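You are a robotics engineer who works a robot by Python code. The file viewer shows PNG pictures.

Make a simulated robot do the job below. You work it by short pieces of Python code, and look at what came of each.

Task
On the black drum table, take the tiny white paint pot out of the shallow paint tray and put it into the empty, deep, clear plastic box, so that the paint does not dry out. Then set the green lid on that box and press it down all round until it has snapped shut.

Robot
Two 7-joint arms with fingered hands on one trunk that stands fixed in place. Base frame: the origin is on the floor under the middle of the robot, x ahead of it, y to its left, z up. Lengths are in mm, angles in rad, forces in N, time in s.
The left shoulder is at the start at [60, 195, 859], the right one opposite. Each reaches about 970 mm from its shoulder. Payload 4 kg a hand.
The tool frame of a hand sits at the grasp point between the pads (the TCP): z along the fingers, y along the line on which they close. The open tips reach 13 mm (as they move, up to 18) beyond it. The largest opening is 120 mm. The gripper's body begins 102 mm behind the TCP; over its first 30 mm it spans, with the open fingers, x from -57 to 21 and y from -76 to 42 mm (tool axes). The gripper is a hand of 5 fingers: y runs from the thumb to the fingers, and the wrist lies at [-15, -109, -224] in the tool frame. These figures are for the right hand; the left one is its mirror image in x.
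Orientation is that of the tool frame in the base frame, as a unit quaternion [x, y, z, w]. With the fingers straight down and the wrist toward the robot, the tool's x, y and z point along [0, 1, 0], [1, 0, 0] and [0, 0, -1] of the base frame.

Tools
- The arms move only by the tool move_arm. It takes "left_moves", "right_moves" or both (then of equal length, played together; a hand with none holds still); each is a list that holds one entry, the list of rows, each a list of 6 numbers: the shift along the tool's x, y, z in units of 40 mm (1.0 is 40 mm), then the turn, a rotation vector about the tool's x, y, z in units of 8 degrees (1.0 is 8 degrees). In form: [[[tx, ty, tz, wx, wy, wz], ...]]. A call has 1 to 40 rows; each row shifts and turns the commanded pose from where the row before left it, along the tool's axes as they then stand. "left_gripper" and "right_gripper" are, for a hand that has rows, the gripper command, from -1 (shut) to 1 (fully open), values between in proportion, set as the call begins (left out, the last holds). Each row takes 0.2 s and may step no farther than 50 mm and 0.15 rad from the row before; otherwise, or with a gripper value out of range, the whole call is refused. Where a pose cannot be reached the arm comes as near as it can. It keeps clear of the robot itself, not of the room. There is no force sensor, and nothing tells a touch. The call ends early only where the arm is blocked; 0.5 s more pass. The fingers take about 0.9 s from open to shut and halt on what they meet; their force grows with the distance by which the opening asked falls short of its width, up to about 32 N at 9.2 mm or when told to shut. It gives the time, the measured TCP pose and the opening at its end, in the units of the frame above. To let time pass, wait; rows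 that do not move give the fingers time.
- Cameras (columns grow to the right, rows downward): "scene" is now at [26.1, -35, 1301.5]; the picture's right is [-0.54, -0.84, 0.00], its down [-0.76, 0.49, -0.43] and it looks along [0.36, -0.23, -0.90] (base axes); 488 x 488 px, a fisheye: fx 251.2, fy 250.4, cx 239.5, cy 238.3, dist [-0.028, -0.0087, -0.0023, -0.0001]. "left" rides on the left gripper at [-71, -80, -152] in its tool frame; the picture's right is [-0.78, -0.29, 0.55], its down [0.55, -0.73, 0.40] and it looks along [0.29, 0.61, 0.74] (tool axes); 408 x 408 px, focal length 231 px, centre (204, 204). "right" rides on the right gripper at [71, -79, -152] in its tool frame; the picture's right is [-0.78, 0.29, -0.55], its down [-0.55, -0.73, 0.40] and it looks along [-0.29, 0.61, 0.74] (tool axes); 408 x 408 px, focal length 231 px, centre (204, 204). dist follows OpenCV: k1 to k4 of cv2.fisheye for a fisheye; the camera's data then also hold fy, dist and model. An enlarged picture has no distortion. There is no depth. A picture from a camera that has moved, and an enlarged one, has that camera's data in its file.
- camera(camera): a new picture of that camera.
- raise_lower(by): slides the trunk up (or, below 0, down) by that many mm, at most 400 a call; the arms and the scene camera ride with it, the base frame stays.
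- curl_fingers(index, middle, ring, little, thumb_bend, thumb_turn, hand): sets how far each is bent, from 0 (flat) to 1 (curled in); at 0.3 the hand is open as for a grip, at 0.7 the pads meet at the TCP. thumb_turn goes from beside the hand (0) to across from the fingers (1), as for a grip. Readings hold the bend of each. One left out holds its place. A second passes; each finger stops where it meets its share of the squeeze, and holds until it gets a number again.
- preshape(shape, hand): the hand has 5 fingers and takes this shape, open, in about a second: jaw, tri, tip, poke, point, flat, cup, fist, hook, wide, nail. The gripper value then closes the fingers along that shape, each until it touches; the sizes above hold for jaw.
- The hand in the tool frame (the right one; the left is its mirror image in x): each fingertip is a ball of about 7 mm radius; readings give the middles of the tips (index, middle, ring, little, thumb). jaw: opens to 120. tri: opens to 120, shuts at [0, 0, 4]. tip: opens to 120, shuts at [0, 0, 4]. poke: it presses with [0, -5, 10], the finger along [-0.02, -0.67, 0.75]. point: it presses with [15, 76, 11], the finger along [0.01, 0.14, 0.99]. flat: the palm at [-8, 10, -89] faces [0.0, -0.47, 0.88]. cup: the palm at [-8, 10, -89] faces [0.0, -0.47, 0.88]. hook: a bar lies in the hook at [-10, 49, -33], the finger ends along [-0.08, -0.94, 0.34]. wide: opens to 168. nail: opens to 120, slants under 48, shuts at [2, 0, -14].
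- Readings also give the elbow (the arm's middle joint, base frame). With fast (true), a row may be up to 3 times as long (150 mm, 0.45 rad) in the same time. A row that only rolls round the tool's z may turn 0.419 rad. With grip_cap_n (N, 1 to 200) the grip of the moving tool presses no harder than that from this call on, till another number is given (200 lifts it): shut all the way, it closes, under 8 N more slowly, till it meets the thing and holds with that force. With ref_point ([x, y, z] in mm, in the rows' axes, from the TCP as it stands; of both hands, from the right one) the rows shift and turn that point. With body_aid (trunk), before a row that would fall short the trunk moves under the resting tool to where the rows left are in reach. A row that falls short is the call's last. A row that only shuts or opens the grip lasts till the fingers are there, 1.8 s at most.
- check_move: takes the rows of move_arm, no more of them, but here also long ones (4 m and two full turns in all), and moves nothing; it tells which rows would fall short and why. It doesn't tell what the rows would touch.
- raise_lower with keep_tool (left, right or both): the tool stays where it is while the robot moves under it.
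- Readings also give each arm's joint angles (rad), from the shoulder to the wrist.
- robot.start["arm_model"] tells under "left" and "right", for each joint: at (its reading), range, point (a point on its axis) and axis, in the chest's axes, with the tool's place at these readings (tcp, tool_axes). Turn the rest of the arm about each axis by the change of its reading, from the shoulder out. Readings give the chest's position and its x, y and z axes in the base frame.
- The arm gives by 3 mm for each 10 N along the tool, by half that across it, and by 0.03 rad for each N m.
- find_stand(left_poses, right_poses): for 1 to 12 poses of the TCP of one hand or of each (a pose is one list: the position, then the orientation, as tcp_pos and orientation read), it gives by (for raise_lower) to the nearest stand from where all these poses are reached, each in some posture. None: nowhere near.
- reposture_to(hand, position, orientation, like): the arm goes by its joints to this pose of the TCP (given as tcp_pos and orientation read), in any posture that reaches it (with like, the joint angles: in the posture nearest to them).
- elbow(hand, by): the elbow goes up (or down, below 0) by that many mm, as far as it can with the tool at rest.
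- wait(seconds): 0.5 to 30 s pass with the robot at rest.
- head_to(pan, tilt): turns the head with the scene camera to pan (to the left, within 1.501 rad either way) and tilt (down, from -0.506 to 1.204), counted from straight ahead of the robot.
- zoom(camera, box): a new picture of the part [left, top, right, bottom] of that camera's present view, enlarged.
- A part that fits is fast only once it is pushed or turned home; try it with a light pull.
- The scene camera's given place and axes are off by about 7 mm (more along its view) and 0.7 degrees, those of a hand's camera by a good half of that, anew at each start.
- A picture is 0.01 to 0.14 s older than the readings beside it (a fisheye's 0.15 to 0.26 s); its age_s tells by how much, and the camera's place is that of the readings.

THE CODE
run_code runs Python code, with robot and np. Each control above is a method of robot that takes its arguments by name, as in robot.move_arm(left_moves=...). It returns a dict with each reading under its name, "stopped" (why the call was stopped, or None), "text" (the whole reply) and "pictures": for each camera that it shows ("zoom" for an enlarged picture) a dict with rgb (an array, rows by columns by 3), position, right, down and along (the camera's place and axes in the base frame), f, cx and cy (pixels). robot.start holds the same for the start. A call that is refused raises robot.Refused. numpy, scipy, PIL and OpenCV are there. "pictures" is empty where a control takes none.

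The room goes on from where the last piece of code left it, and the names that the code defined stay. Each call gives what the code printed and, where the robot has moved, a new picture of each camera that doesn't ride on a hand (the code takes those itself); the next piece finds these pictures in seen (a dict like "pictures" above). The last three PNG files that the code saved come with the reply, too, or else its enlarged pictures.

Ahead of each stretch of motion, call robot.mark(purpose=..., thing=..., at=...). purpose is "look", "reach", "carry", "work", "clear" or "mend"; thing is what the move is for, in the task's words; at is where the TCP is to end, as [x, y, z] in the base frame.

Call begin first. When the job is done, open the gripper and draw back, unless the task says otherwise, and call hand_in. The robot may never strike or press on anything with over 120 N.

Request:
begin()

```text
The code runs in /workdir/runs/start0.
time_s: 0.0
left_tcp_pos: [547.1, 440.1, 821.1]
left_orientation: [0.707, 0.707, -0.001, -0.001]
left_opening: 119.8
left_shape: jaw
left_bend: [0.3, 0.3, 0.3, 0.3, 0.3, 0.97]
left_fingertips: [[-5.7, 66.6, 4.9], [11.2, 66.6, 5.8], [27.5, 68.5, 0.2], [43.5, 68.8, -18.2], [-0.3, -67.4, 2.0]]
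left_joint angles: [0.028, 0.091, -0.279, 1.854, -0.129, 0.487, -0.325]
left_elbow: [126.0, 326.7, 1181.6]
right_tcp_pos: [484.0, -343.8, 748.1]
right_orientation: [0.707, 0.707, -0.001, -0.001]
right_opening: 119.3
right_shape: jaw
right_bend: [0.3, 0.3, 0.3, 0.3, 0.3, 0.97]
right_fingertips: [[6.1, 67.1, 5.7], [-11.1, 66.6, 4.6], [-27.8, 67.7, 0.4], [-42.9, 69.0, -18.3], [0.3, -67.7, 2.1]]
right_joint angles: [0.487, -0.045, 0.211, 2.429, -1.147, 0.099, 0.721]
right_elbow: [83.0, -316.9, 1190.2]
trunk travel left (down, up): [-281.0, 309.0]
chest position: [1.5, 0.1, 859.3]
chest axes: [[1.0, -0.0002, -0.0012], [0.0002, 1.0, -0.0002], [0.0012, 0.0002, 1.0]]
head pan, tilt: [-0.572, 1.124]
at 0 s; pictures: scene
```

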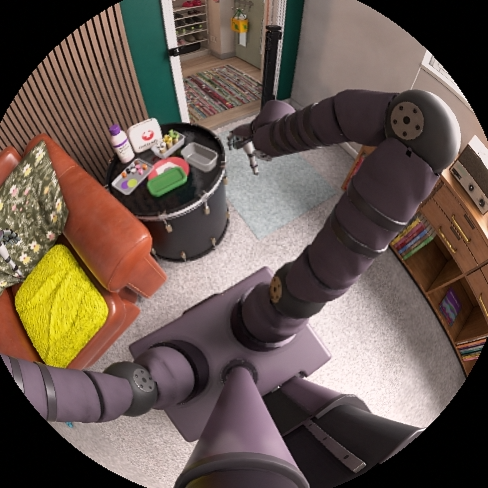

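```python
import pprint
s=robot.start
for k,v in s.items():
    if k not in('pictures','text'): print(k,v)
print({k:v for k,v in s['pictures']['scene'].items() if k!='rgb'})
z=robot.zoom(camera='scene',box=[100,105,236,241])
print(z['text'])
print({k:v for k,v in z['pictures']['zoom'].items() if k!='rgb'})
```

```text
stopped None
time_s 0.0
left_tcp_pos [547.1, 440.1, 821.1]
left_orientation [0.707, 0.707, -0.001, -0.001]
left_opening 119.8
left_shape jaw
left_bend [0.3, 0.3, 0.3, 0.3, 0.3, 0.97]
left_fingertips [[-5.7, 66.6, 4.9], [11.2, 66.6, 5.8], [27.5, 68.5, 0.2], [43.5, 68.8, -18.2], [-0.3, -67.4, 2.0]]
left_joint angles [0.028, 0.091, -0.279, 1.854, -0.129, 0.487, -0.325]
left_elbow [126.0, 326.7, 1181.6]
right_tcp_pos [484.0, -343.8, 748.1]
right_orientation [0.707, 0.707, -0.001, -0.001]
right_opening 119.3
right_shape jaw
right_bend [0.3, 0.3, 0.3, 0.3, 0.3, 0.97]
right_fingertips [[6.1, 67.1, 5.7], [-11.1, 66.6, 4.6], [-27.8, 67.7, 0.4], [-42.9, 69.0, -18.3], [0.3, -67.7, 2.1]]
right_joint angles [0.487, -0.045, 0.211, 2.429, -1.147, 0.099, 0.721]
right_elbow [83.0, -316.9, 1190.2]
trunk travel left (down, up) [-281.0, 309.0]
chest position [1.5, 0.1, 859.3]
chest axes [[1.0, -0.0002, -0.0012], [0.0002, 1.0, -0.0002], [0.0012, 0.0002, 1.0]]
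head pan, tilt [-0.572, 1.124]
arm_model {'left': {'at': [0.02862, 0.08988, -0.27995, 1.85406, -0.12898, 0.48677, -0.32515], 'range': [[-2.25147, 2.25147], [-1.46608, 2.05949], [-2.56563, 2.56563], [0.03491, 2.56563], [-2.86234, 2.86234], [-2.00713, 2.00713], [-3.00197, 3.00197]], 'point': [[59.1, 137.5, -155.7], [59.0, 194.5, 0.4], [68.3, 230.8, 99.2], [125.9, 325.3, 322.8], [239.5, 357.3, 305.1], [436.2, 454.7, 187.3], [478.4, 454.8, 131.5]], 'axis': [[-0.0011, 0.3428, 0.9394], [-0.0283, 0.939, -0.3426], [-0.0886, -0.3438, -0.9349], [-0.3024, 0.9035, -0.3036], [-0.8865, -0.1495, 0.4379], [-0.2548, 0.9477, -0.1923], [-0.6029, -0.0002, 0.7978]], 'slides': [False, False, False, False, False, False, False], 'tcp': [545.1, 439.8, -36.2], 'tool_axes': [[0.0, 1.0, 0.0003], [1.0, 0.0, 0.0014], [0.0014, 0.0003, -1.0]]}, 'right': {'at': [0.48712, -0.04503, 0.21101, 2.42897, -1.1472, 0.10001, 0.72012], 'range': [[-2.25147, 2.25147], [-1.46608, 2.05949], [-2.56563, 2.56563], [0.03491, 2.56563], [-2.86234, 2.86234], [-2.00713, 2.00713], [-3.00197, 3.00197]], 'point': [[59.1, -137.8, -155.8], [59.0, -194.8, 0.3], [54.6, -228.9, 100.3], [80.8, -318.7, 331.5], [181.8, -326.8, 268.6], [374.6, -359.4, 114.2], [416.8, -359.3, 58.4]], 'axis': [[0.0011, 0.3431, -0.9393], [0.4678, 0.83, 0.3037], [-0.0409, -0.3229, 0.9456], [0.2725, 0.9069, 0.3215], [0.6595, 0.0673, -0.7487], [-0.5267, 0.752, -0.3964], [0.6026, 0.0015, -0.7981]], 'slides': [False, False, False, False, False, False, False], 'tcp': [483.4, -344.0, -109.3], 'tool_axes': [[-0.0006, 1.0, 0.0014], [1.0, 0.0006, 0.001], [0.001, 0.0014, -1.0]]}}
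{'position': array([  26.1,  -35. , 1301.5]), 'right': array([-5.422e-01, -8.403e-01,  8.000e-04]), 'down': array([-0.7583,  0.4889, -0.4313]), 'along': array([ 0.362 , -0.2344, -0.9022]), 'f': 251.2, 'cx': 239.5, 'cy': 238.3, 'fy': 250.4, 'dist': array([-0.028 , -0.0087, -0.0023, -0.0001]), 'model': 'fisheye', 'age_s': 0.179}
2.74 times; it has an f, cx and cy of its own
{'position': array([  26.1,  -35. , 1301.5]), 'right': array([-5.422e-01, -8.403e-01,  8.000e-04]), 'down': array([-0.7583,  0.4889, -0.4313]), 'along': array([ 0.362 , -0.2344, -0.9022]), 'f': 688.4, 'cx': 497.5, 'cy': 477.9, 'age_s': 0.179}
at 0 s; pictures: 002_zoom.png
```

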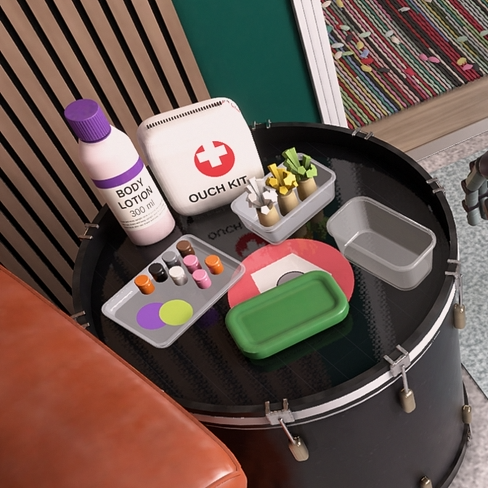

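```python
from PIL import Image
Z={}
def zm(name,box,cam='scene',up=2):
    z=robot.zoom(camera=cam,box=box)['pictures']['zoom']
    Z[name]=z
    im=Image.fromarray(z['rgb']); im=im.resize((im.width*up,im.height*up),Image.LANCZOS); im.save(name+'.png')
    print(name,{k:v for k,v in z.items() if k!='rgb'})
    return z
zm('tray0',[110,153,158,201]);zm('lid0',[142,153,196,207]);zm('box0',[176,132,224,180])
```

```text
tray0 {'position': array([  26.1,  -35. , 1301.5]), 'right': array([-5.422e-01, -8.403e-01,  8.000e-04]), 'down': array([-0.7583,  0.4889, -0.4313]), 'along': array([ 0.362 , -0.2344, -0.9022]), 'f': 1820.4, 'cx': 1102.5, 'cy': 749.1, 'age_s': 0.179}
lid0 {'position': array([  26.1,  -35. , 1301.5]), 'right': array([-5.422e-01, -8.403e-01,  8.000e-04]), 'down': array([-0.7583,  0.4889, -0.4313]), 'along': array([ 0.362 , -0.2344, -0.9022]), 'f': 1820.4, 'cx': 796.4, 'cy': 704.2, 'age_s': 0.179}
box0 {'position': array([  26.1,  -35. , 1301.5]), 'right': array([-5.422e-01, -8.403e-01,  8.000e-04]), 'down': array([-0.7583,  0.4889, -0.4313]), 'along': array([ 0.362 , -0.2344, -0.9022]), 'f': 1820.4, 'cx': 554.4, 'cy': 885.1, 'age_s': 0.179}
at 0 s; pictures: tray0.png, lid0.png, box0.png
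```

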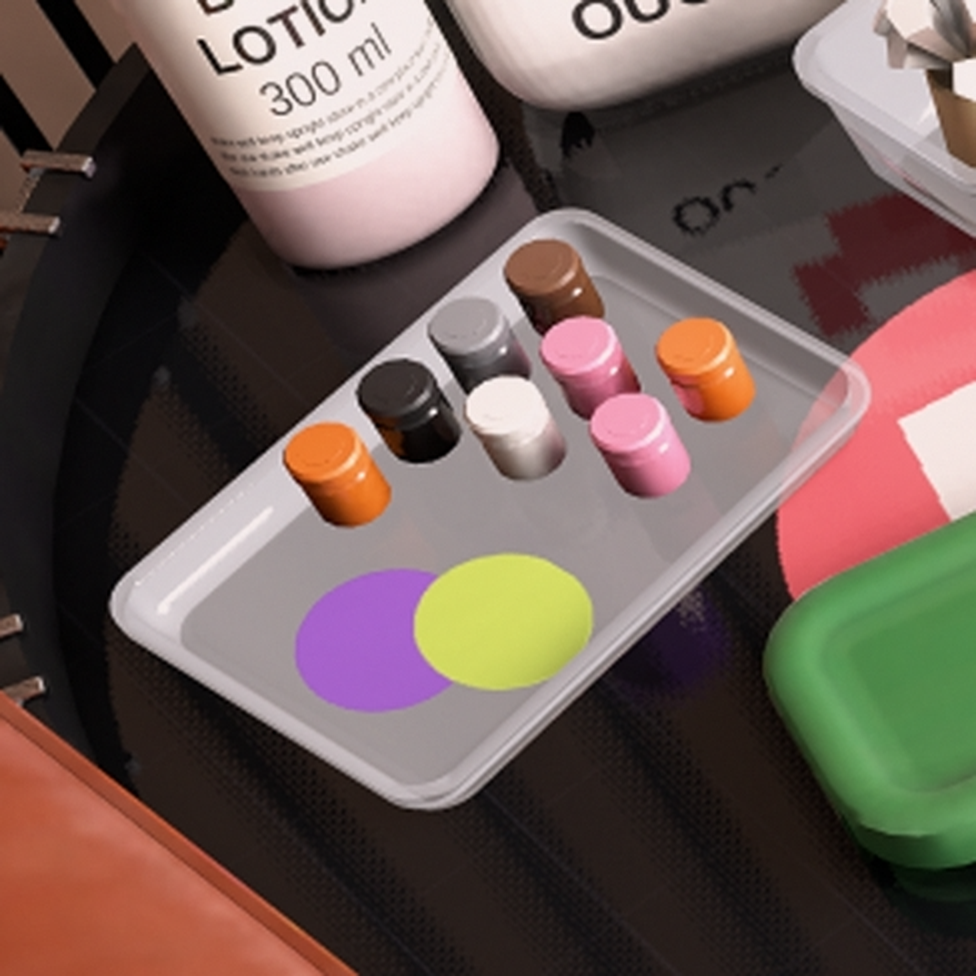

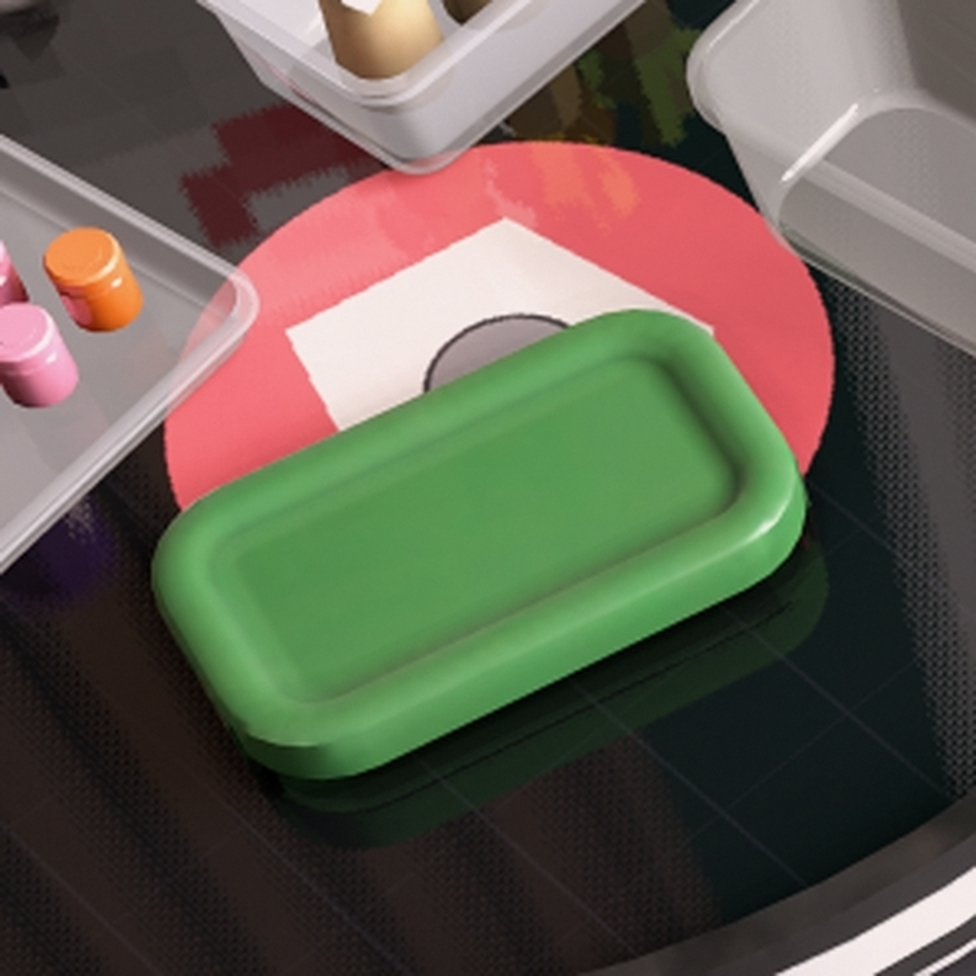

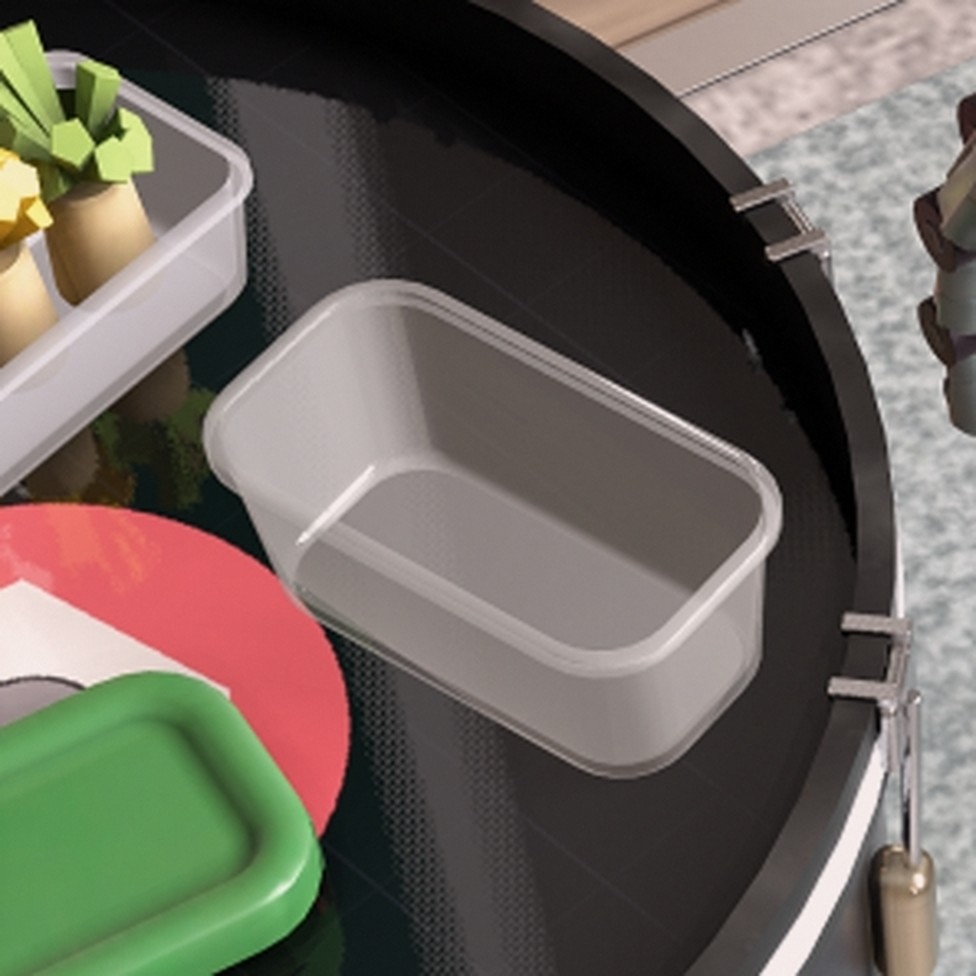

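```python
def cam(name,c,up=2):
    z=robot.camera(camera=c)['pictures'][c]
    Z[name]=z
    im=Image.fromarray(z['rgb']); im=im.resize((im.width*up,im.height*up),Image.LANCZOS); im.save(name+'.png')
    print(name,{k:v for k,v in z.items() if k!='rgb'})
    return z
cam('r0','right');cam('l0','left');cam('s0','scene')
```

```text
r0 {'position': array([ 405.7, -273.7,  901.5]), 'right': array([ 0.2924, -0.7847,  0.5466]), 'down': array([-0.7346, -0.5503, -0.3971]), 'along': array([ 0.6124, -0.2855, -0.7373]), 'f': 231.4, 'cx': 204.0, 'cy': 204.0, 'age_s': 0.017}
l0 {'position': array([467.7, 368.8, 973.7]), 'right': array([-0.2906, -0.7851, -0.547 ]), 'down': array([-0.7349,  0.5492, -0.398 ]), 'along': array([ 0.6128,  0.2863, -0.7365]), 'f': 231.4, 'cx': 204.0, 'cy': 204.0, 'age_s': 0.029}
s0 {'position': array([  26.1,  -35. , 1301.5]), 'right': array([-5.422e-01, -8.403e-01,  8.000e-04]), 'down': array([-0.7583,  0.4889, -0.4313]), 'along': array([ 0.362 , -0.2344, -0.9022]), 'f': 251.2, 'cx': 239.5, 'cy': 238.3, 'fy': 250.4, 'dist': array([-0.028 , -0.0087, -0.0023, -0.0001]), 'model': 'fisheye', 'age_s': 0.179}
at 0 s; pictures: r0.png, l0.png, s0.png
```

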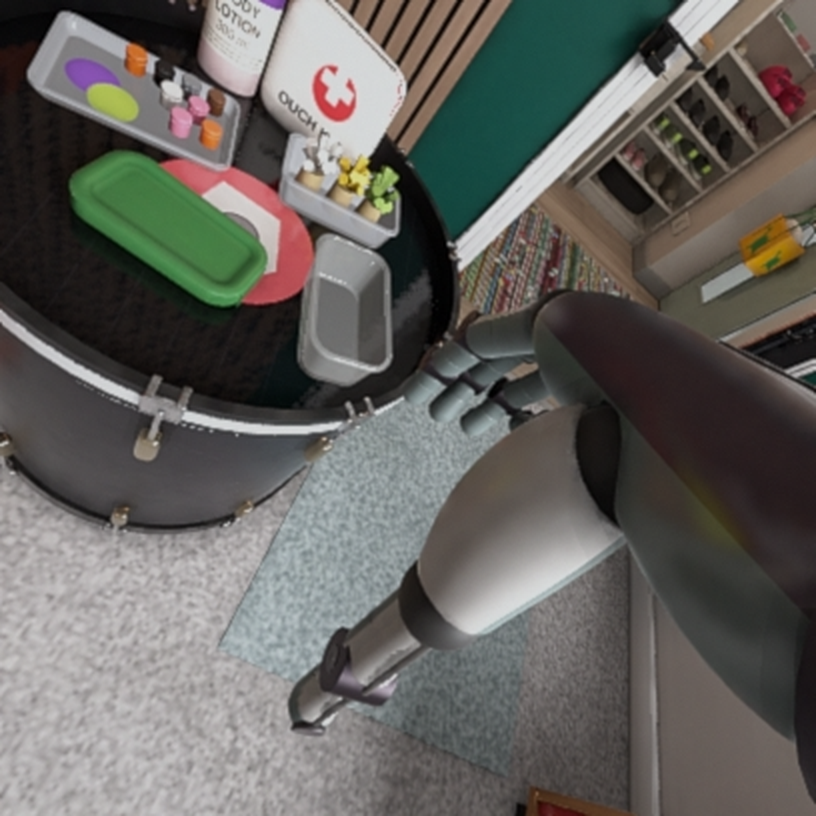

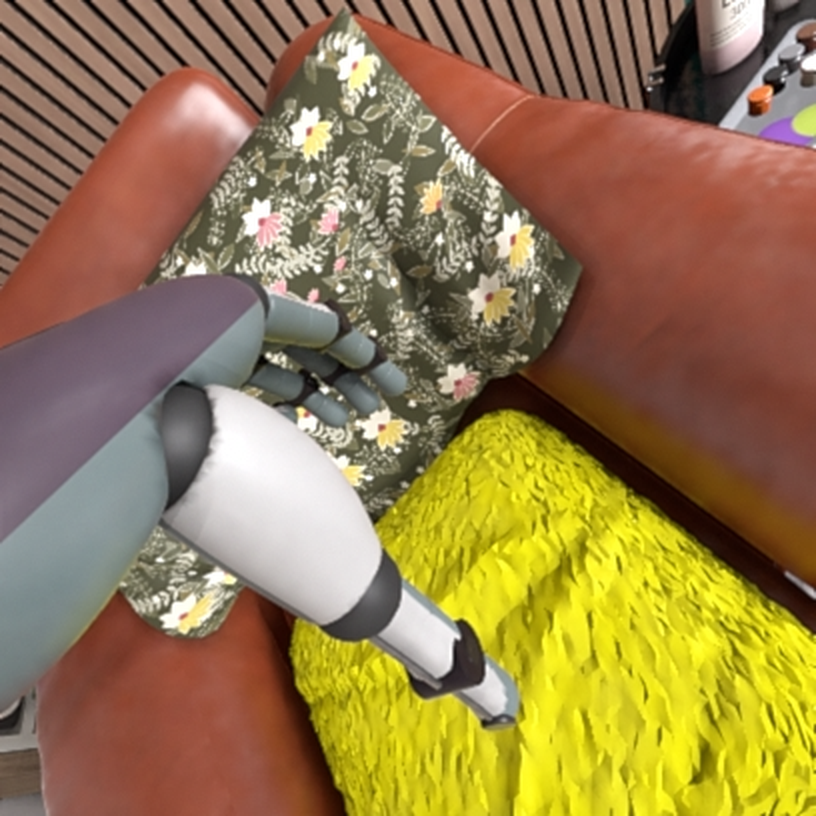

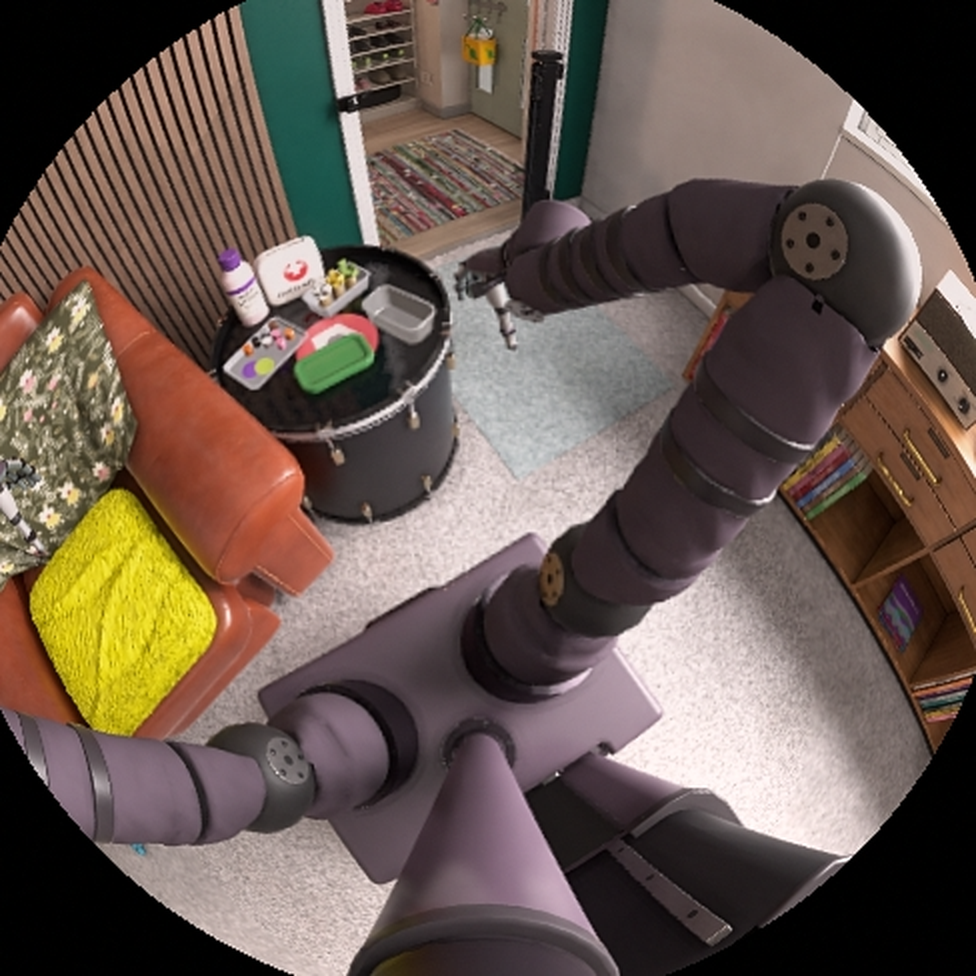

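```python
zm('r_tray',[55,14,125,84],'right');zm('r_box',[130,110,215,195],'right');zm('l_tray',[338,0,408,70],'left')
```

```text
r_tray {'position': array([ 405.7, -273.7,  901.5]), 'right': array([ 0.2924, -0.7847,  0.5466]), 'down': array([-0.7346, -0.5503, -0.3971]), 'along': array([ 0.6124, -0.2855, -0.7373]), 'f': 1349.0, 'cx': 868.5, 'cy': 1107.4, 'age_s': 0.017}
r_box {'position': array([ 405.7, -273.7,  901.5]), 'right': array([ 0.2924, -0.7847,  0.5466]), 'down': array([-0.7346, -0.5503, -0.3971]), 'along': array([ 0.6124, -0.2855, -0.7373]), 'f': 1110.9, 'cx': 355.2, 'cy': 451.2, 'age_s': 0.017}
l_tray {'position': array([467.7, 368.8, 973.7]), 'right': array([-0.2906, -0.7851, -0.547 ]), 'down': array([-0.7349,  0.5492, -0.398 ]), 'along': array([ 0.6128,  0.2863, -0.7365]), 'f': 1349.0, 'cx': -781.0, 'cy': 1189.0, 'age_s': 0.029}
at 0 s; pictures: r_tray.png, r_box.png, l_tray.png
```

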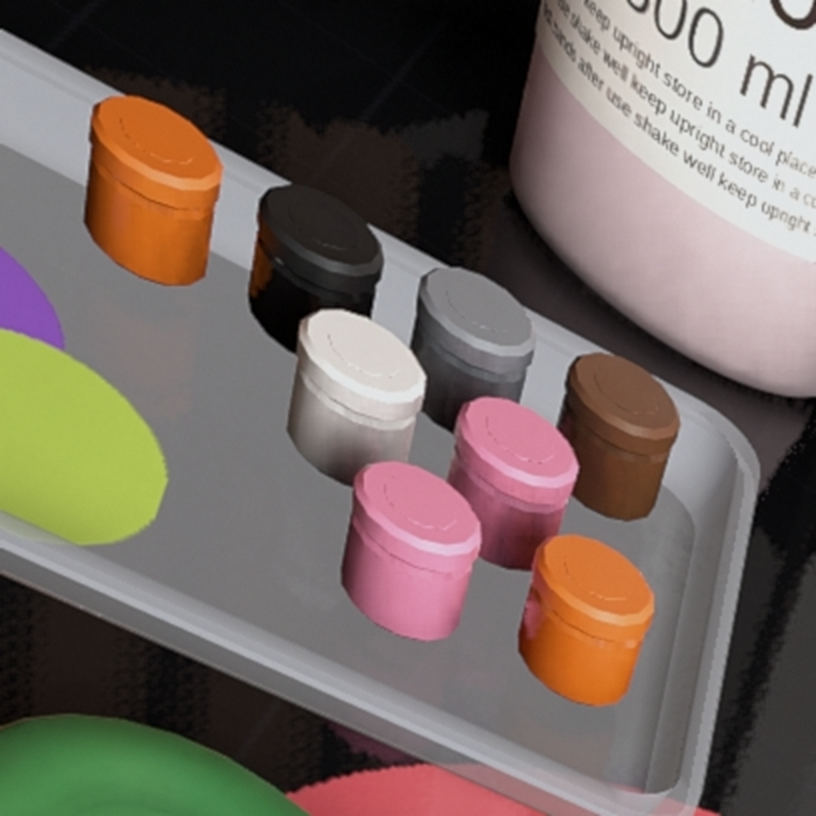

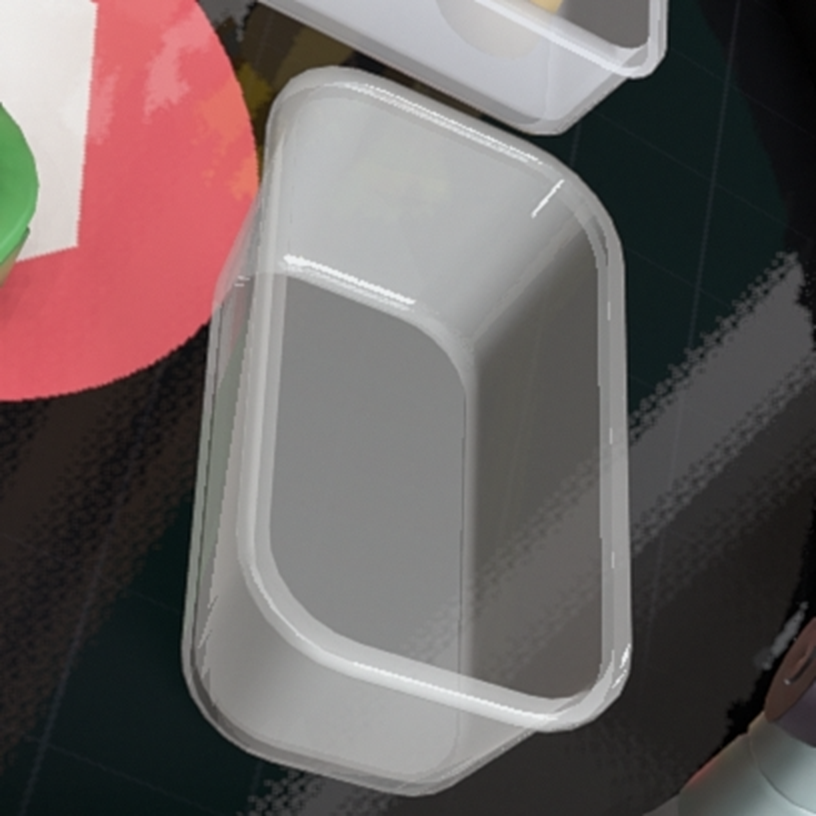

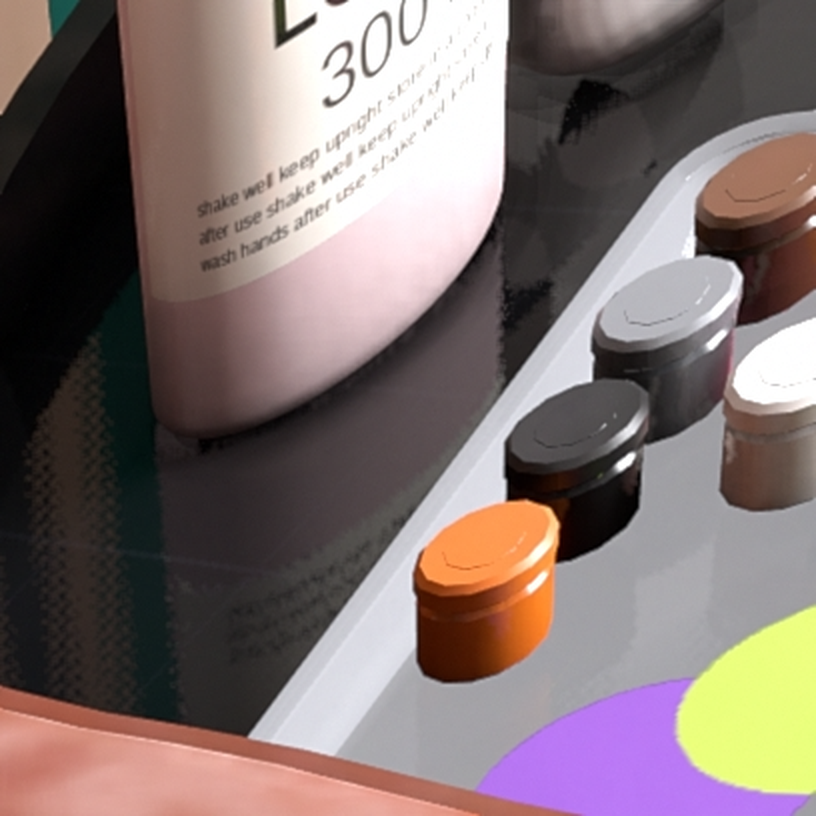

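```python
zm('r_lid',[28,55,163,190],'right');zm('r_all',[0,0,240,240],'right');zm('s_back',[105,110,195,200],'scene')
```

```text
r_lid {'position': array([ 405.7, -273.7,  901.5]), 'right': array([ 0.2924, -0.7847,  0.5466]), 'down': array([-0.7346, -0.5503, -0.3971]), 'along': array([ 0.6124, -0.2855, -0.7373]), 'f': 699.5, 'cx': 531.9, 'cy': 450.3, 'age_s': 0.017}
r_all {'position': array([ 405.7, -273.7,  901.5]), 'right': array([ 0.2924, -0.7847,  0.5466]), 'down': array([-0.7346, -0.5503, -0.3971]), 'along': array([ 0.6124, -0.2855, -0.7373]), 'f': 393.5, 'cx': 346.8, 'cy': 346.8, 'age_s': 0.017}
s_back {'position': array([  26.1,  -35. , 1301.5]), 'right': array([-5.422e-01, -8.403e-01,  8.000e-04]), 'down': array([-0.7583,  0.4889, -0.4313]), 'along': array([ 0.362 , -0.2344, -0.9022]), 'f': 976.3, 'cx': 664.4, 'cy': 638.0, 'age_s': 0.179}
at 0 s; pictures: r_lid.png, r_all.png, s_back.png
```

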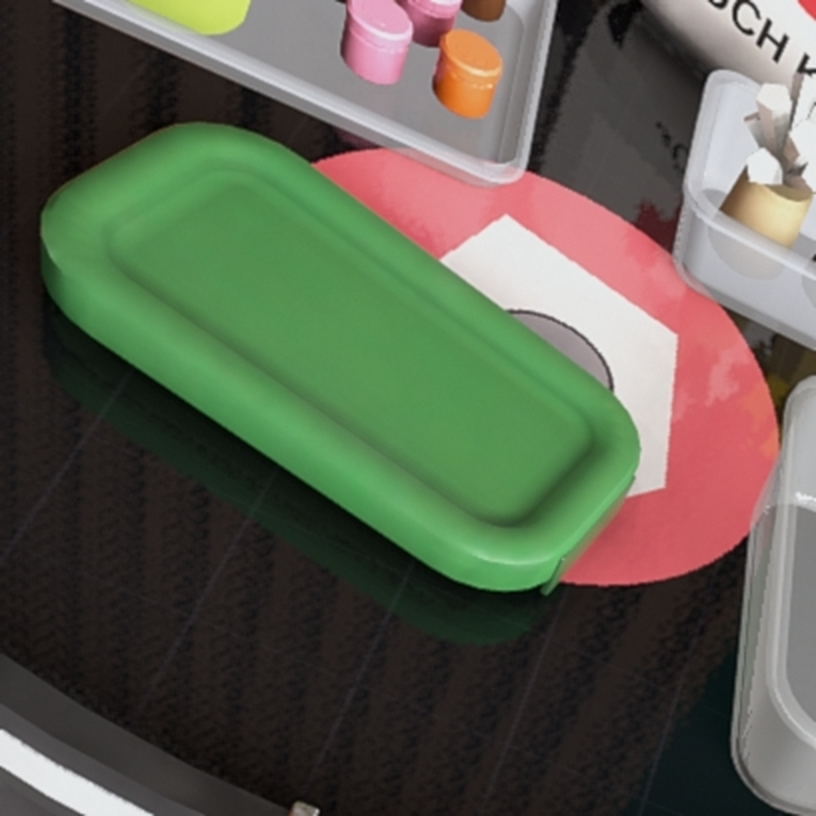

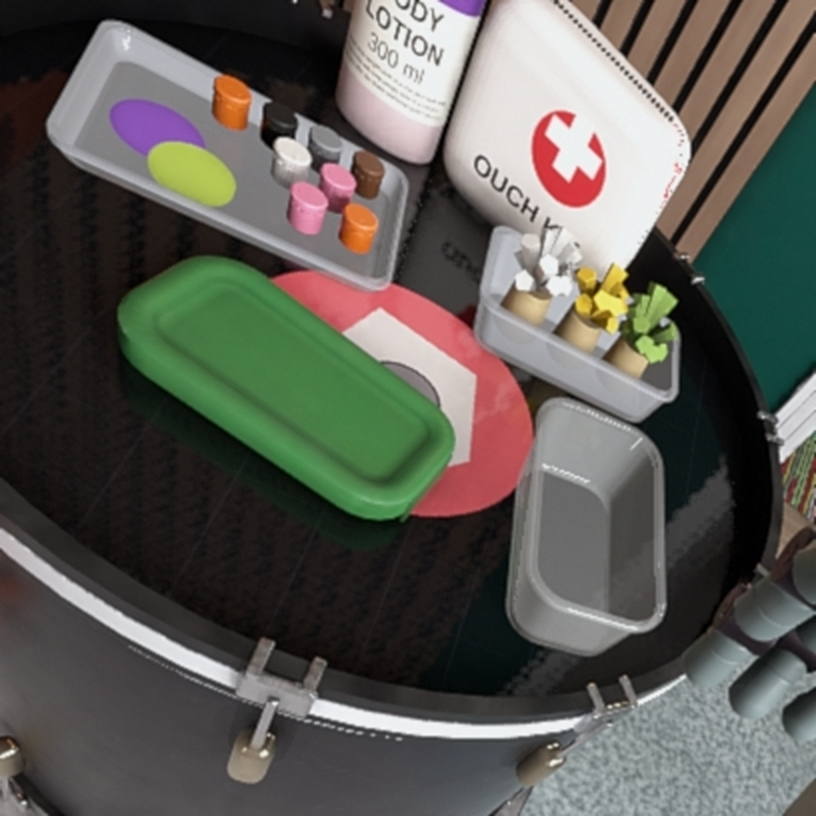

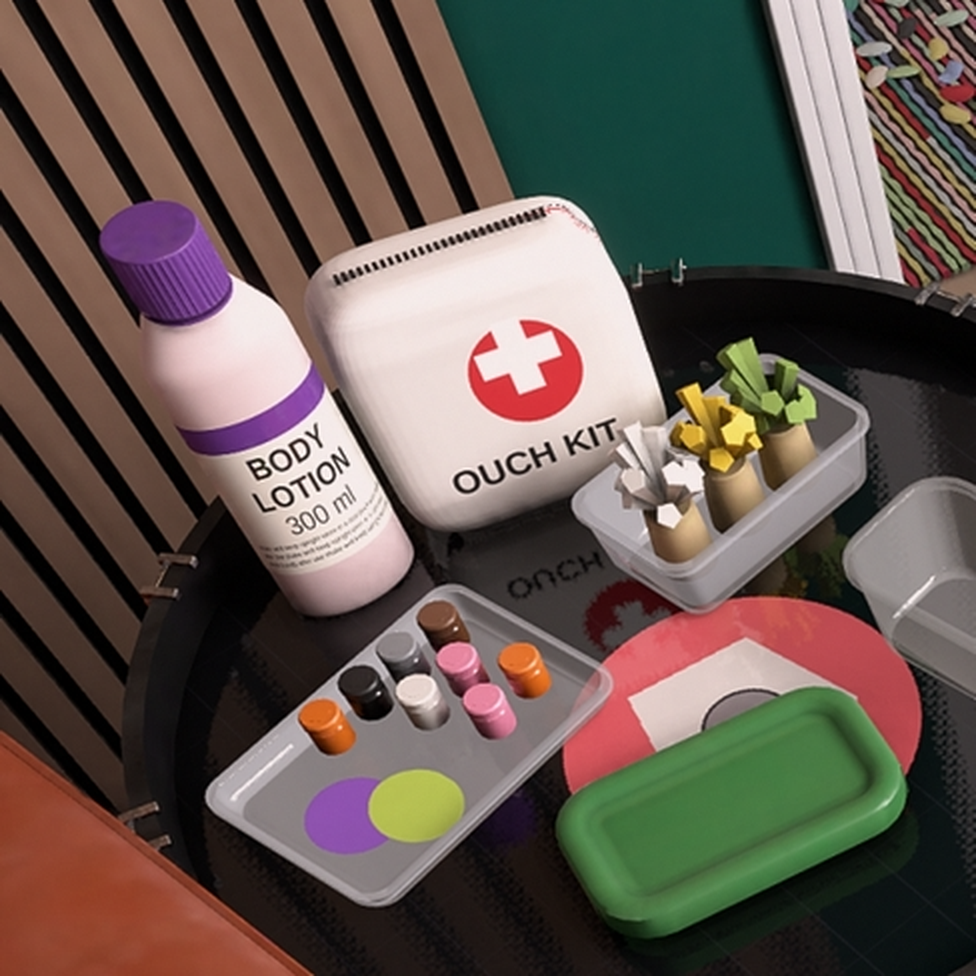

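```python
np.set_printoptions(precision=2,suppress=True,linewidth=160)
from scipy.spatial.transform import Rotation as Rot
from scipy.optimize import least_squares
import cv2
def ray(n,u,v,up=2):
    z=Z[n] if isinstance(n,str) else n
    d=z['right']*(u/up-z['cx'])/z['f']+z['down']*(v/up-z['cy'])/z['f']+z['along']
    return np.array(z['position'],float),d/np.linalg.norm(d)
def tri(obs):
    A=np.zeros((3,3));b=np.zeros(3);rs=[]
    for o in obs:
        p,d=ray(*o);M=np.eye(3)-np.outer(d,d);A+=M;b+=M@p;rs.append((p,M))
    x=np.linalg.solve(A,b)
    return x,np.array([np.linalg.norm(M@(x-p)) for p,M in rs])
def onz(n,u,v,h,up=2):
    p,d=ray(n,u,v,up);return p+d*(h-p[2])/d[2]
def proj(n,P,up=2):
    z=Z[n] if isinstance(n,str) else n
    q=np.atleast_2d(P)-z['position']
    w=q@z['along']
    return np.stack([(q@z['right'])/w*z['f']+z['cx'],(q@z['down'])/w*z['f']+z['cy']],1)*up
S=dict(o1=(322,451),bk=(396,389),gy=(466,326),br=(541,267),wh=(505,406),pA=(579,345),pB=(628,421),o2=(694,346))
R=dict(o1=(156,137),bk=(320,226),gy=(476,309),br=(624,391),wh=(362,352),pA=(517,439),pB=(418,504),o2=(594,577))
L=dict(o1=(486,544),bk=(578,421),gy=(668,299),br=(767,177))
for k in S:
    print(k,'S-R',*tri([('tray0',*S[k]),('r_tray',*R[k])]))
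    if k in L:
        print('   L-R',*tri([('l_tray',*L[k]),('r_tray',*R[k])]),' L-S',*tri([('l_tray',*L[k]),('tray0',*S[k])]),' all',*tri([('l_tray',*L[k]),('tray0',*S[k]),('r_tray',*R[k])]))
print('hex',tri([('lid0',507,218),('r_lid',677,336)]),tri([('lid0',286,330),('r_lid',508,214)]),tri([('lid0',715,328),('r_lid',665,487)]))
```

```text
o1 S-R [896.74  23.1  524.75] [8.32 8.32]
   L-R [913.53  25.86 527.41] [4.14 4.14]  L-S [909.74  24.65 519.12] [12.7 12.7]  all [908.23  25.55 522.55] [11.28 14.21  2.98]
bk S-R [906.47  -2.33 525.18] [8.39 8.39]
   L-R [924.64   0.33 527.43] [4.48 4.48]  L-S [920.25  -0.72 519.57] [13.17 13.17]  all [919.05   0.08 522.56] [11.81 14.58  2.81]
gy S-R [917.19 -27.37 525.47] [8.25 8.25]
   L-R [936.13 -25.05 527.35] [4.68 4.68]  L-S [931.15 -25.76 520.21] [13.26 13.26]  all [930.4  -25.16 522.6 ] [12.01 14.55  2.57]
br S-R [925.05 -53.57 526.87] [8.38 8.38]
   L-R [946.46 -51.06 527.25] [4.67 4.67]  L-S [941.36 -51.95 519.88] [13.5 13.5]  all [940.49 -51.22 522.47] [12.17 14.87  2.72]
wh S-R [883.75 -25.46 525.8 ] [8.5 8.5]
pA S-R [892.64 -51.25 526.19] [8.23 8.23]
pB S-R [860.82 -51.87 524.9 ] [8.22 8.22]
o2 S-R [875.43 -78.11 525.61] [8.17 8.17]
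hex (array([ 848.71, -188.82,  501.15]), array([8.27, 8.27])) (array([ 847.59, -117.44,  498.59]), array([8.47, 8.47])) (array([ 784.69, -221.04,  495.4 ]), array([8.43, 8.43]))
at 0 s; pictures: none, as the robot has not moved
```

```python
zm('s_rh',[218,122,278,182],'scene');zm('s_lh',[0,220,66,286],'scene');zm('r_fing',[190,150,280,240],'right')
def tool(r,h='right'):
    return np.array(r[h+'_tcp_pos'],float),Rot.from_quat(r[h+'_orientation']).as_matrix()
def tips(r,h='right'):
    p,Rm=tool(r,h);return p+np.array(r[h+'_fingertips'])@Rm.T
print(proj('s_rh',tips(s)));print(proj('s_lh',tips(s,'left')));print(proj('r_fing',tips(s)));print(proj('r0',tips(s)));print(proj('l0',tips(s,'left')))
```

```text
s_rh {'position': array([  26.1,  -35. , 1301.5]), 'right': array([-0.54, -0.84,  0.  ]), 'down': array([-0.76,  0.49, -0.43]), 'along': array([ 0.36, -0.23, -0.9 ]), 'f': 1736.3, 'cx': 178.4, 'cy': 885.5, 'age_s': 0.179}
s_lh {'position': array([  26.1,  -35. , 1301.5]), 'right': array([-0.54, -0.84,  0.  ]), 'down': array([-0.76,  0.49, -0.43]), 'along': array([ 0.36, -0.23, -0.9 ]), 'f': 672.5, 'cx': 1057.8, 'cy': 177.7, 'age_s': 0.179}
r_fing {'position': array([ 405.7, -273.7,  901.5]), 'right': array([ 0.29, -0.78,  0.55]), 'down': array([-0.73, -0.55, -0.4 ]), 'along': array([ 0.61, -0.29, -0.74]), 'f': 1049.2, 'cx': 63.5, 'cy': 244.8, 'age_s': 0.017}
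[[217.39 388.18]
 [284.45 354.88]
 [345.16 307.01]
 [399.93 206.5 ]
 [586.3  764.03]]
[[340.93 338.77]
 [294.99 360.32]
 [229.45 370.82]
 [118.55 370.43]
 [336.9  620.42]]
[[ 179.87  411.87]
 [ 307.11  499.4 ]
 [ 448.17  560.25]
 [ 672.76  561.97]
 [-275.36 1863.99]]
[[419.66 390.86]
 [447.72 410.16]
 [478.83 423.58]
 [528.37 423.96]
 [319.26 711.12]]
[[392.18 390.47]
 [366.84 410.3 ]
 [334.34 420.91]
 [284.25 423.92]
 [490.59 707.91]]
at 0 s; pictures: s_rh.png, s_lh.png, r_fing.png
```

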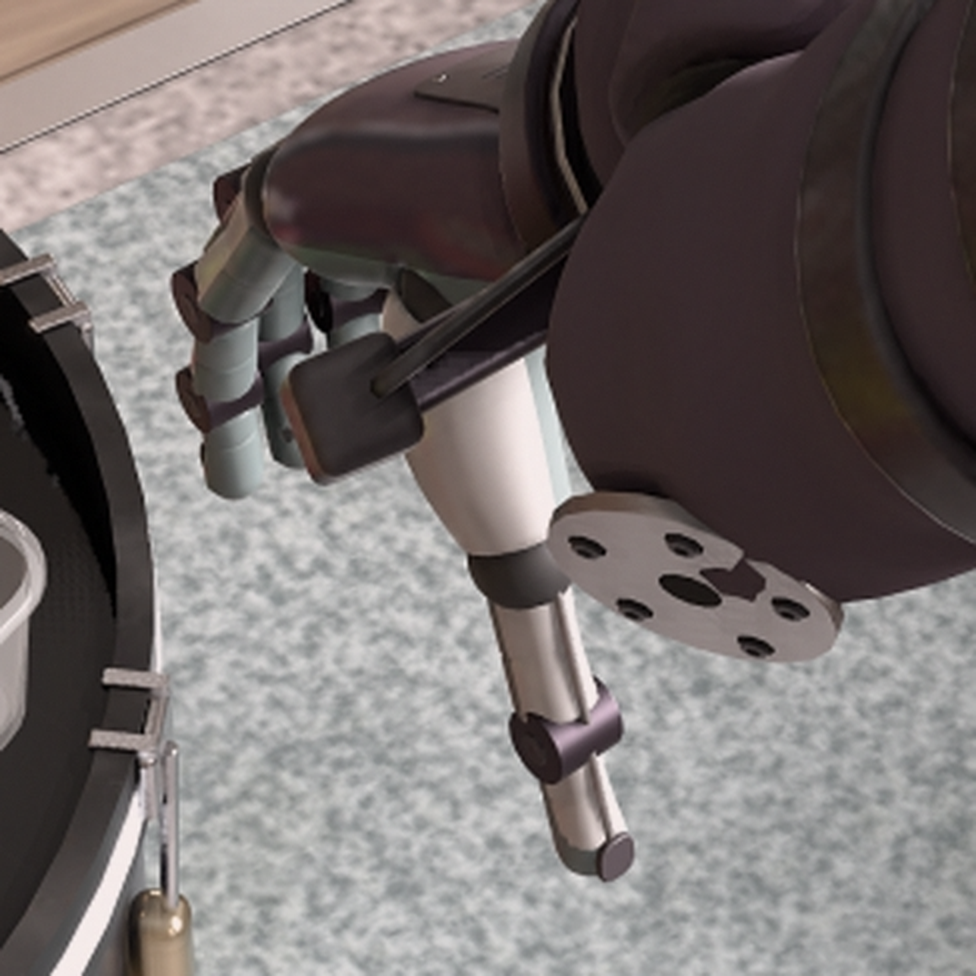

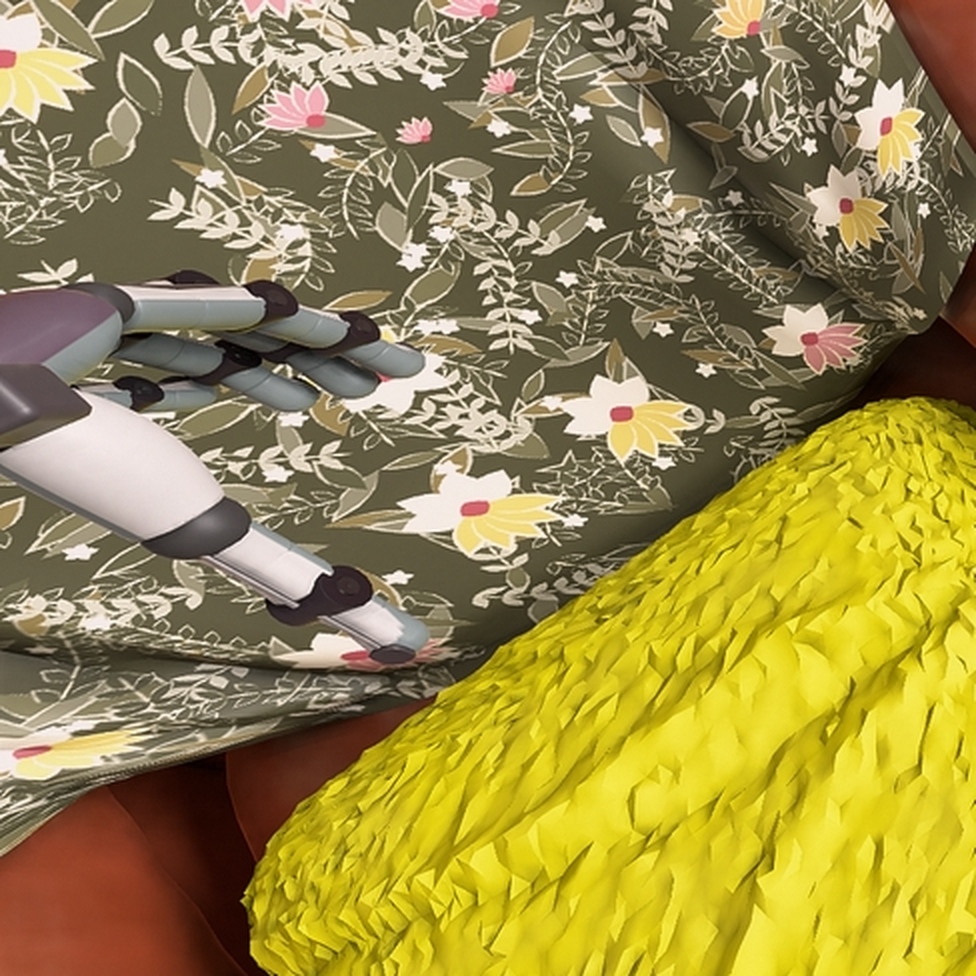

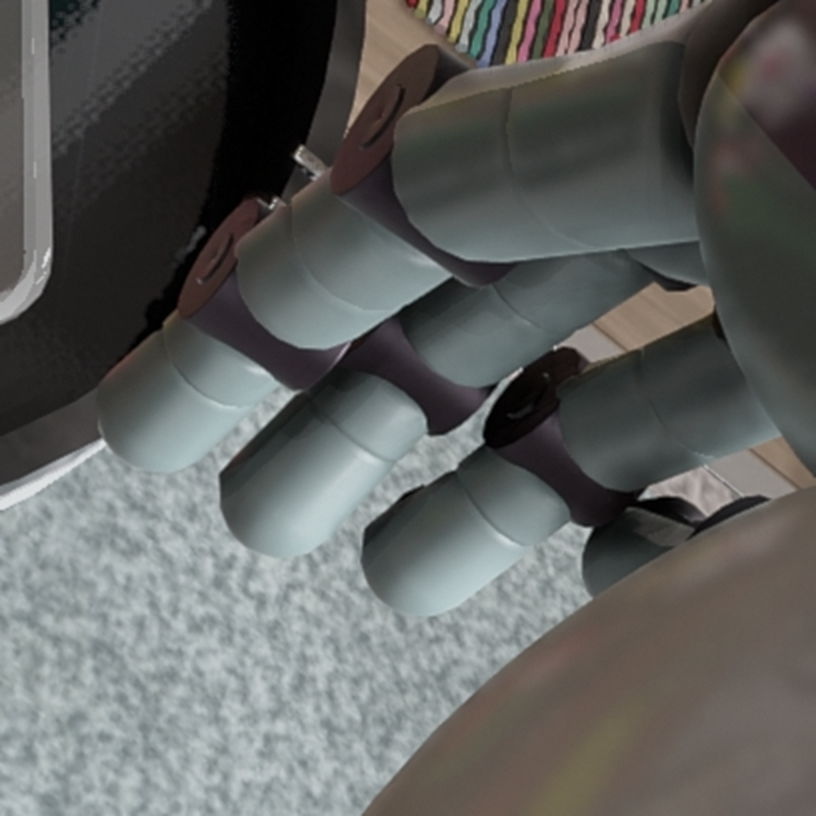

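```python
zm('l_fl',[140,80,300,240],'left');zm('r_far',[300,20,408,160],'right');zm('s_far',[170,0,260,90],'scene')
```

```text
l_fl {'position': array([467.7, 368.8, 973.7]), 'right': array([-0.29, -0.79, -0.55]), 'down': array([-0.73,  0.55, -0.4 ]), 'along': array([ 0.61,  0.29, -0.74]), 'f': 590.2, 'cx': 163.2, 'cy': 316.2, 'age_s': 0.029}
r_far {'position': array([ 405.7, -273.7,  901.5]), 'right': array([ 0.29, -0.78,  0.55]), 'down': array([-0.73, -0.55, -0.4 ]), 'along': array([ 0.61, -0.29, -0.74]), 'f': 674.5, 'cx': -186.5, 'cy': 536.2, 'age_s': 0.017}
s_far {'position': array([  26.1,  -35. , 1301.5]), 'right': array([-0.54, -0.84,  0.  ]), 'down': array([-0.76,  0.49, -0.43]), 'along': array([ 0.36, -0.23, -0.9 ]), 'f': 522.1, 'cx': 332.6, 'cy': 845.5, 'age_s': 0.179}
at 0 s; pictures: l_fl.png, r_far.png, s_far.png
```

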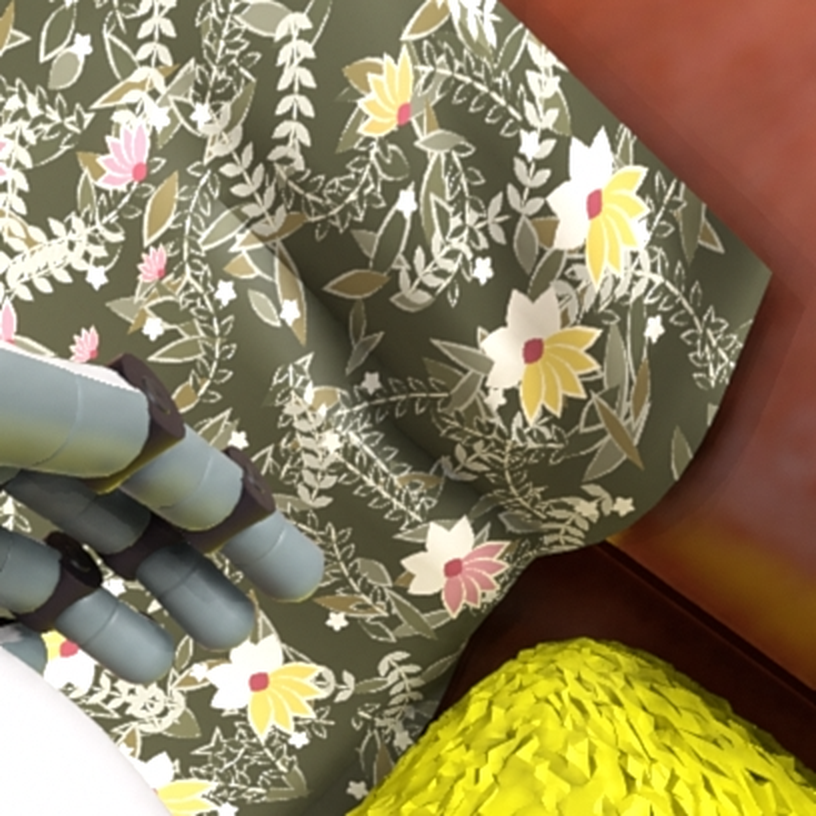

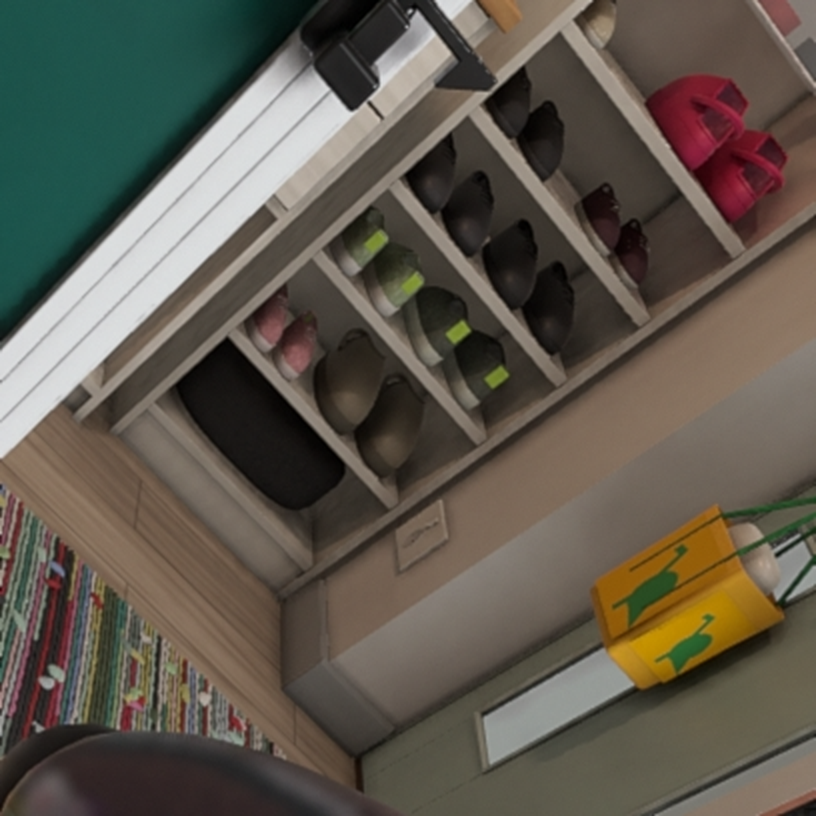

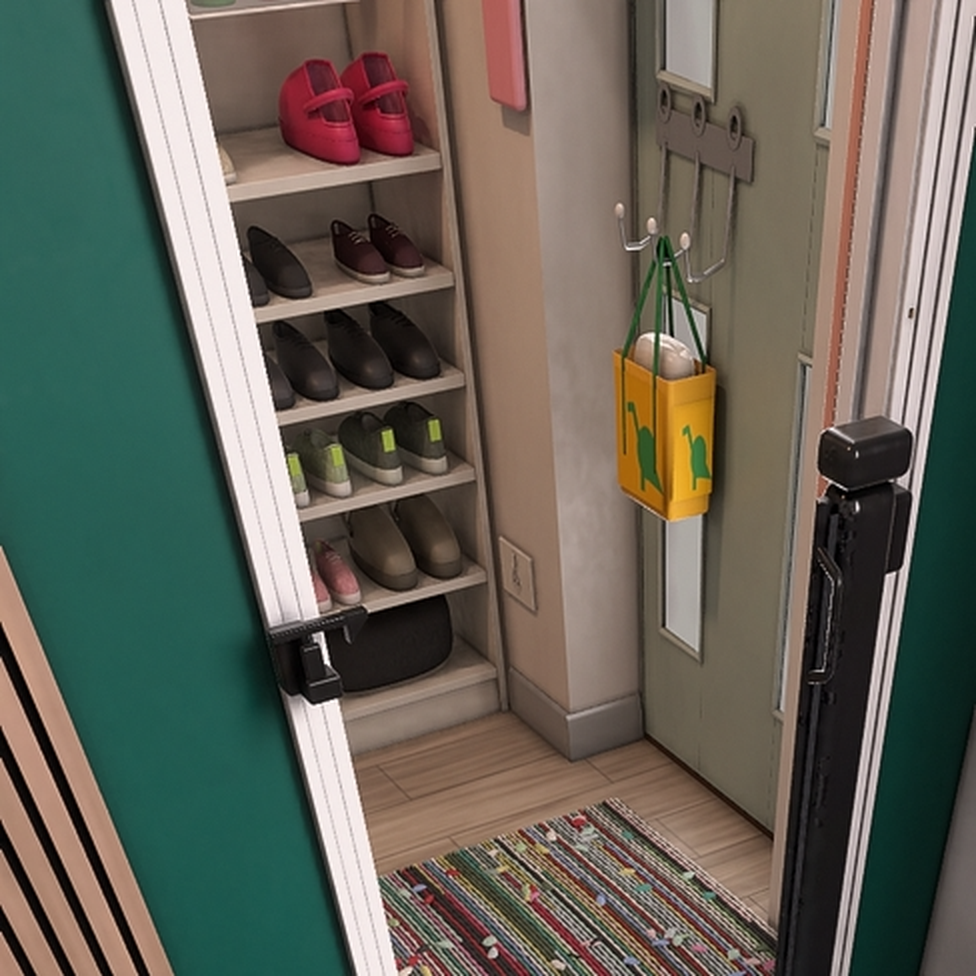

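```python
zm('r_th',[125,305,205,385],'right');zm('l_th',[200,305,280,385],'left');zm('s_cl',[145,180,225,260],'scene')
```

```text
r_th {'position': array([ 405.7, -273.7,  901.5]), 'right': array([ 0.29, -0.78,  0.55]), 'down': array([-0.73, -0.55, -0.4 ]), 'along': array([ 0.61, -0.29, -0.74]), 'f': 1180.4, 'cx': 402.9, 'cy': -515.1, 'age_s': 0.017}
l_th {'position': array([467.7, 368.8, 973.7]), 'right': array([-0.29, -0.79, -0.55]), 'down': array([-0.73,  0.55, -0.4 ]), 'along': array([ 0.61,  0.29, -0.74]), 'f': 1180.4, 'cx': 20.4, 'cy': -515.1, 'age_s': 0.029}
s_cl {'position': array([  26.1,  -35. , 1301.5]), 'right': array([-0.54, -0.84,  0.  ]), 'down': array([-0.76,  0.49, -0.43]), 'along': array([ 0.36, -0.23, -0.9 ]), 'f': 1403.6, 'cx': 569.1, 'cy': 355.9, 'age_s': 0.179}
at 0 s; pictures: r_th.png, l_th.png, s_cl.png
```

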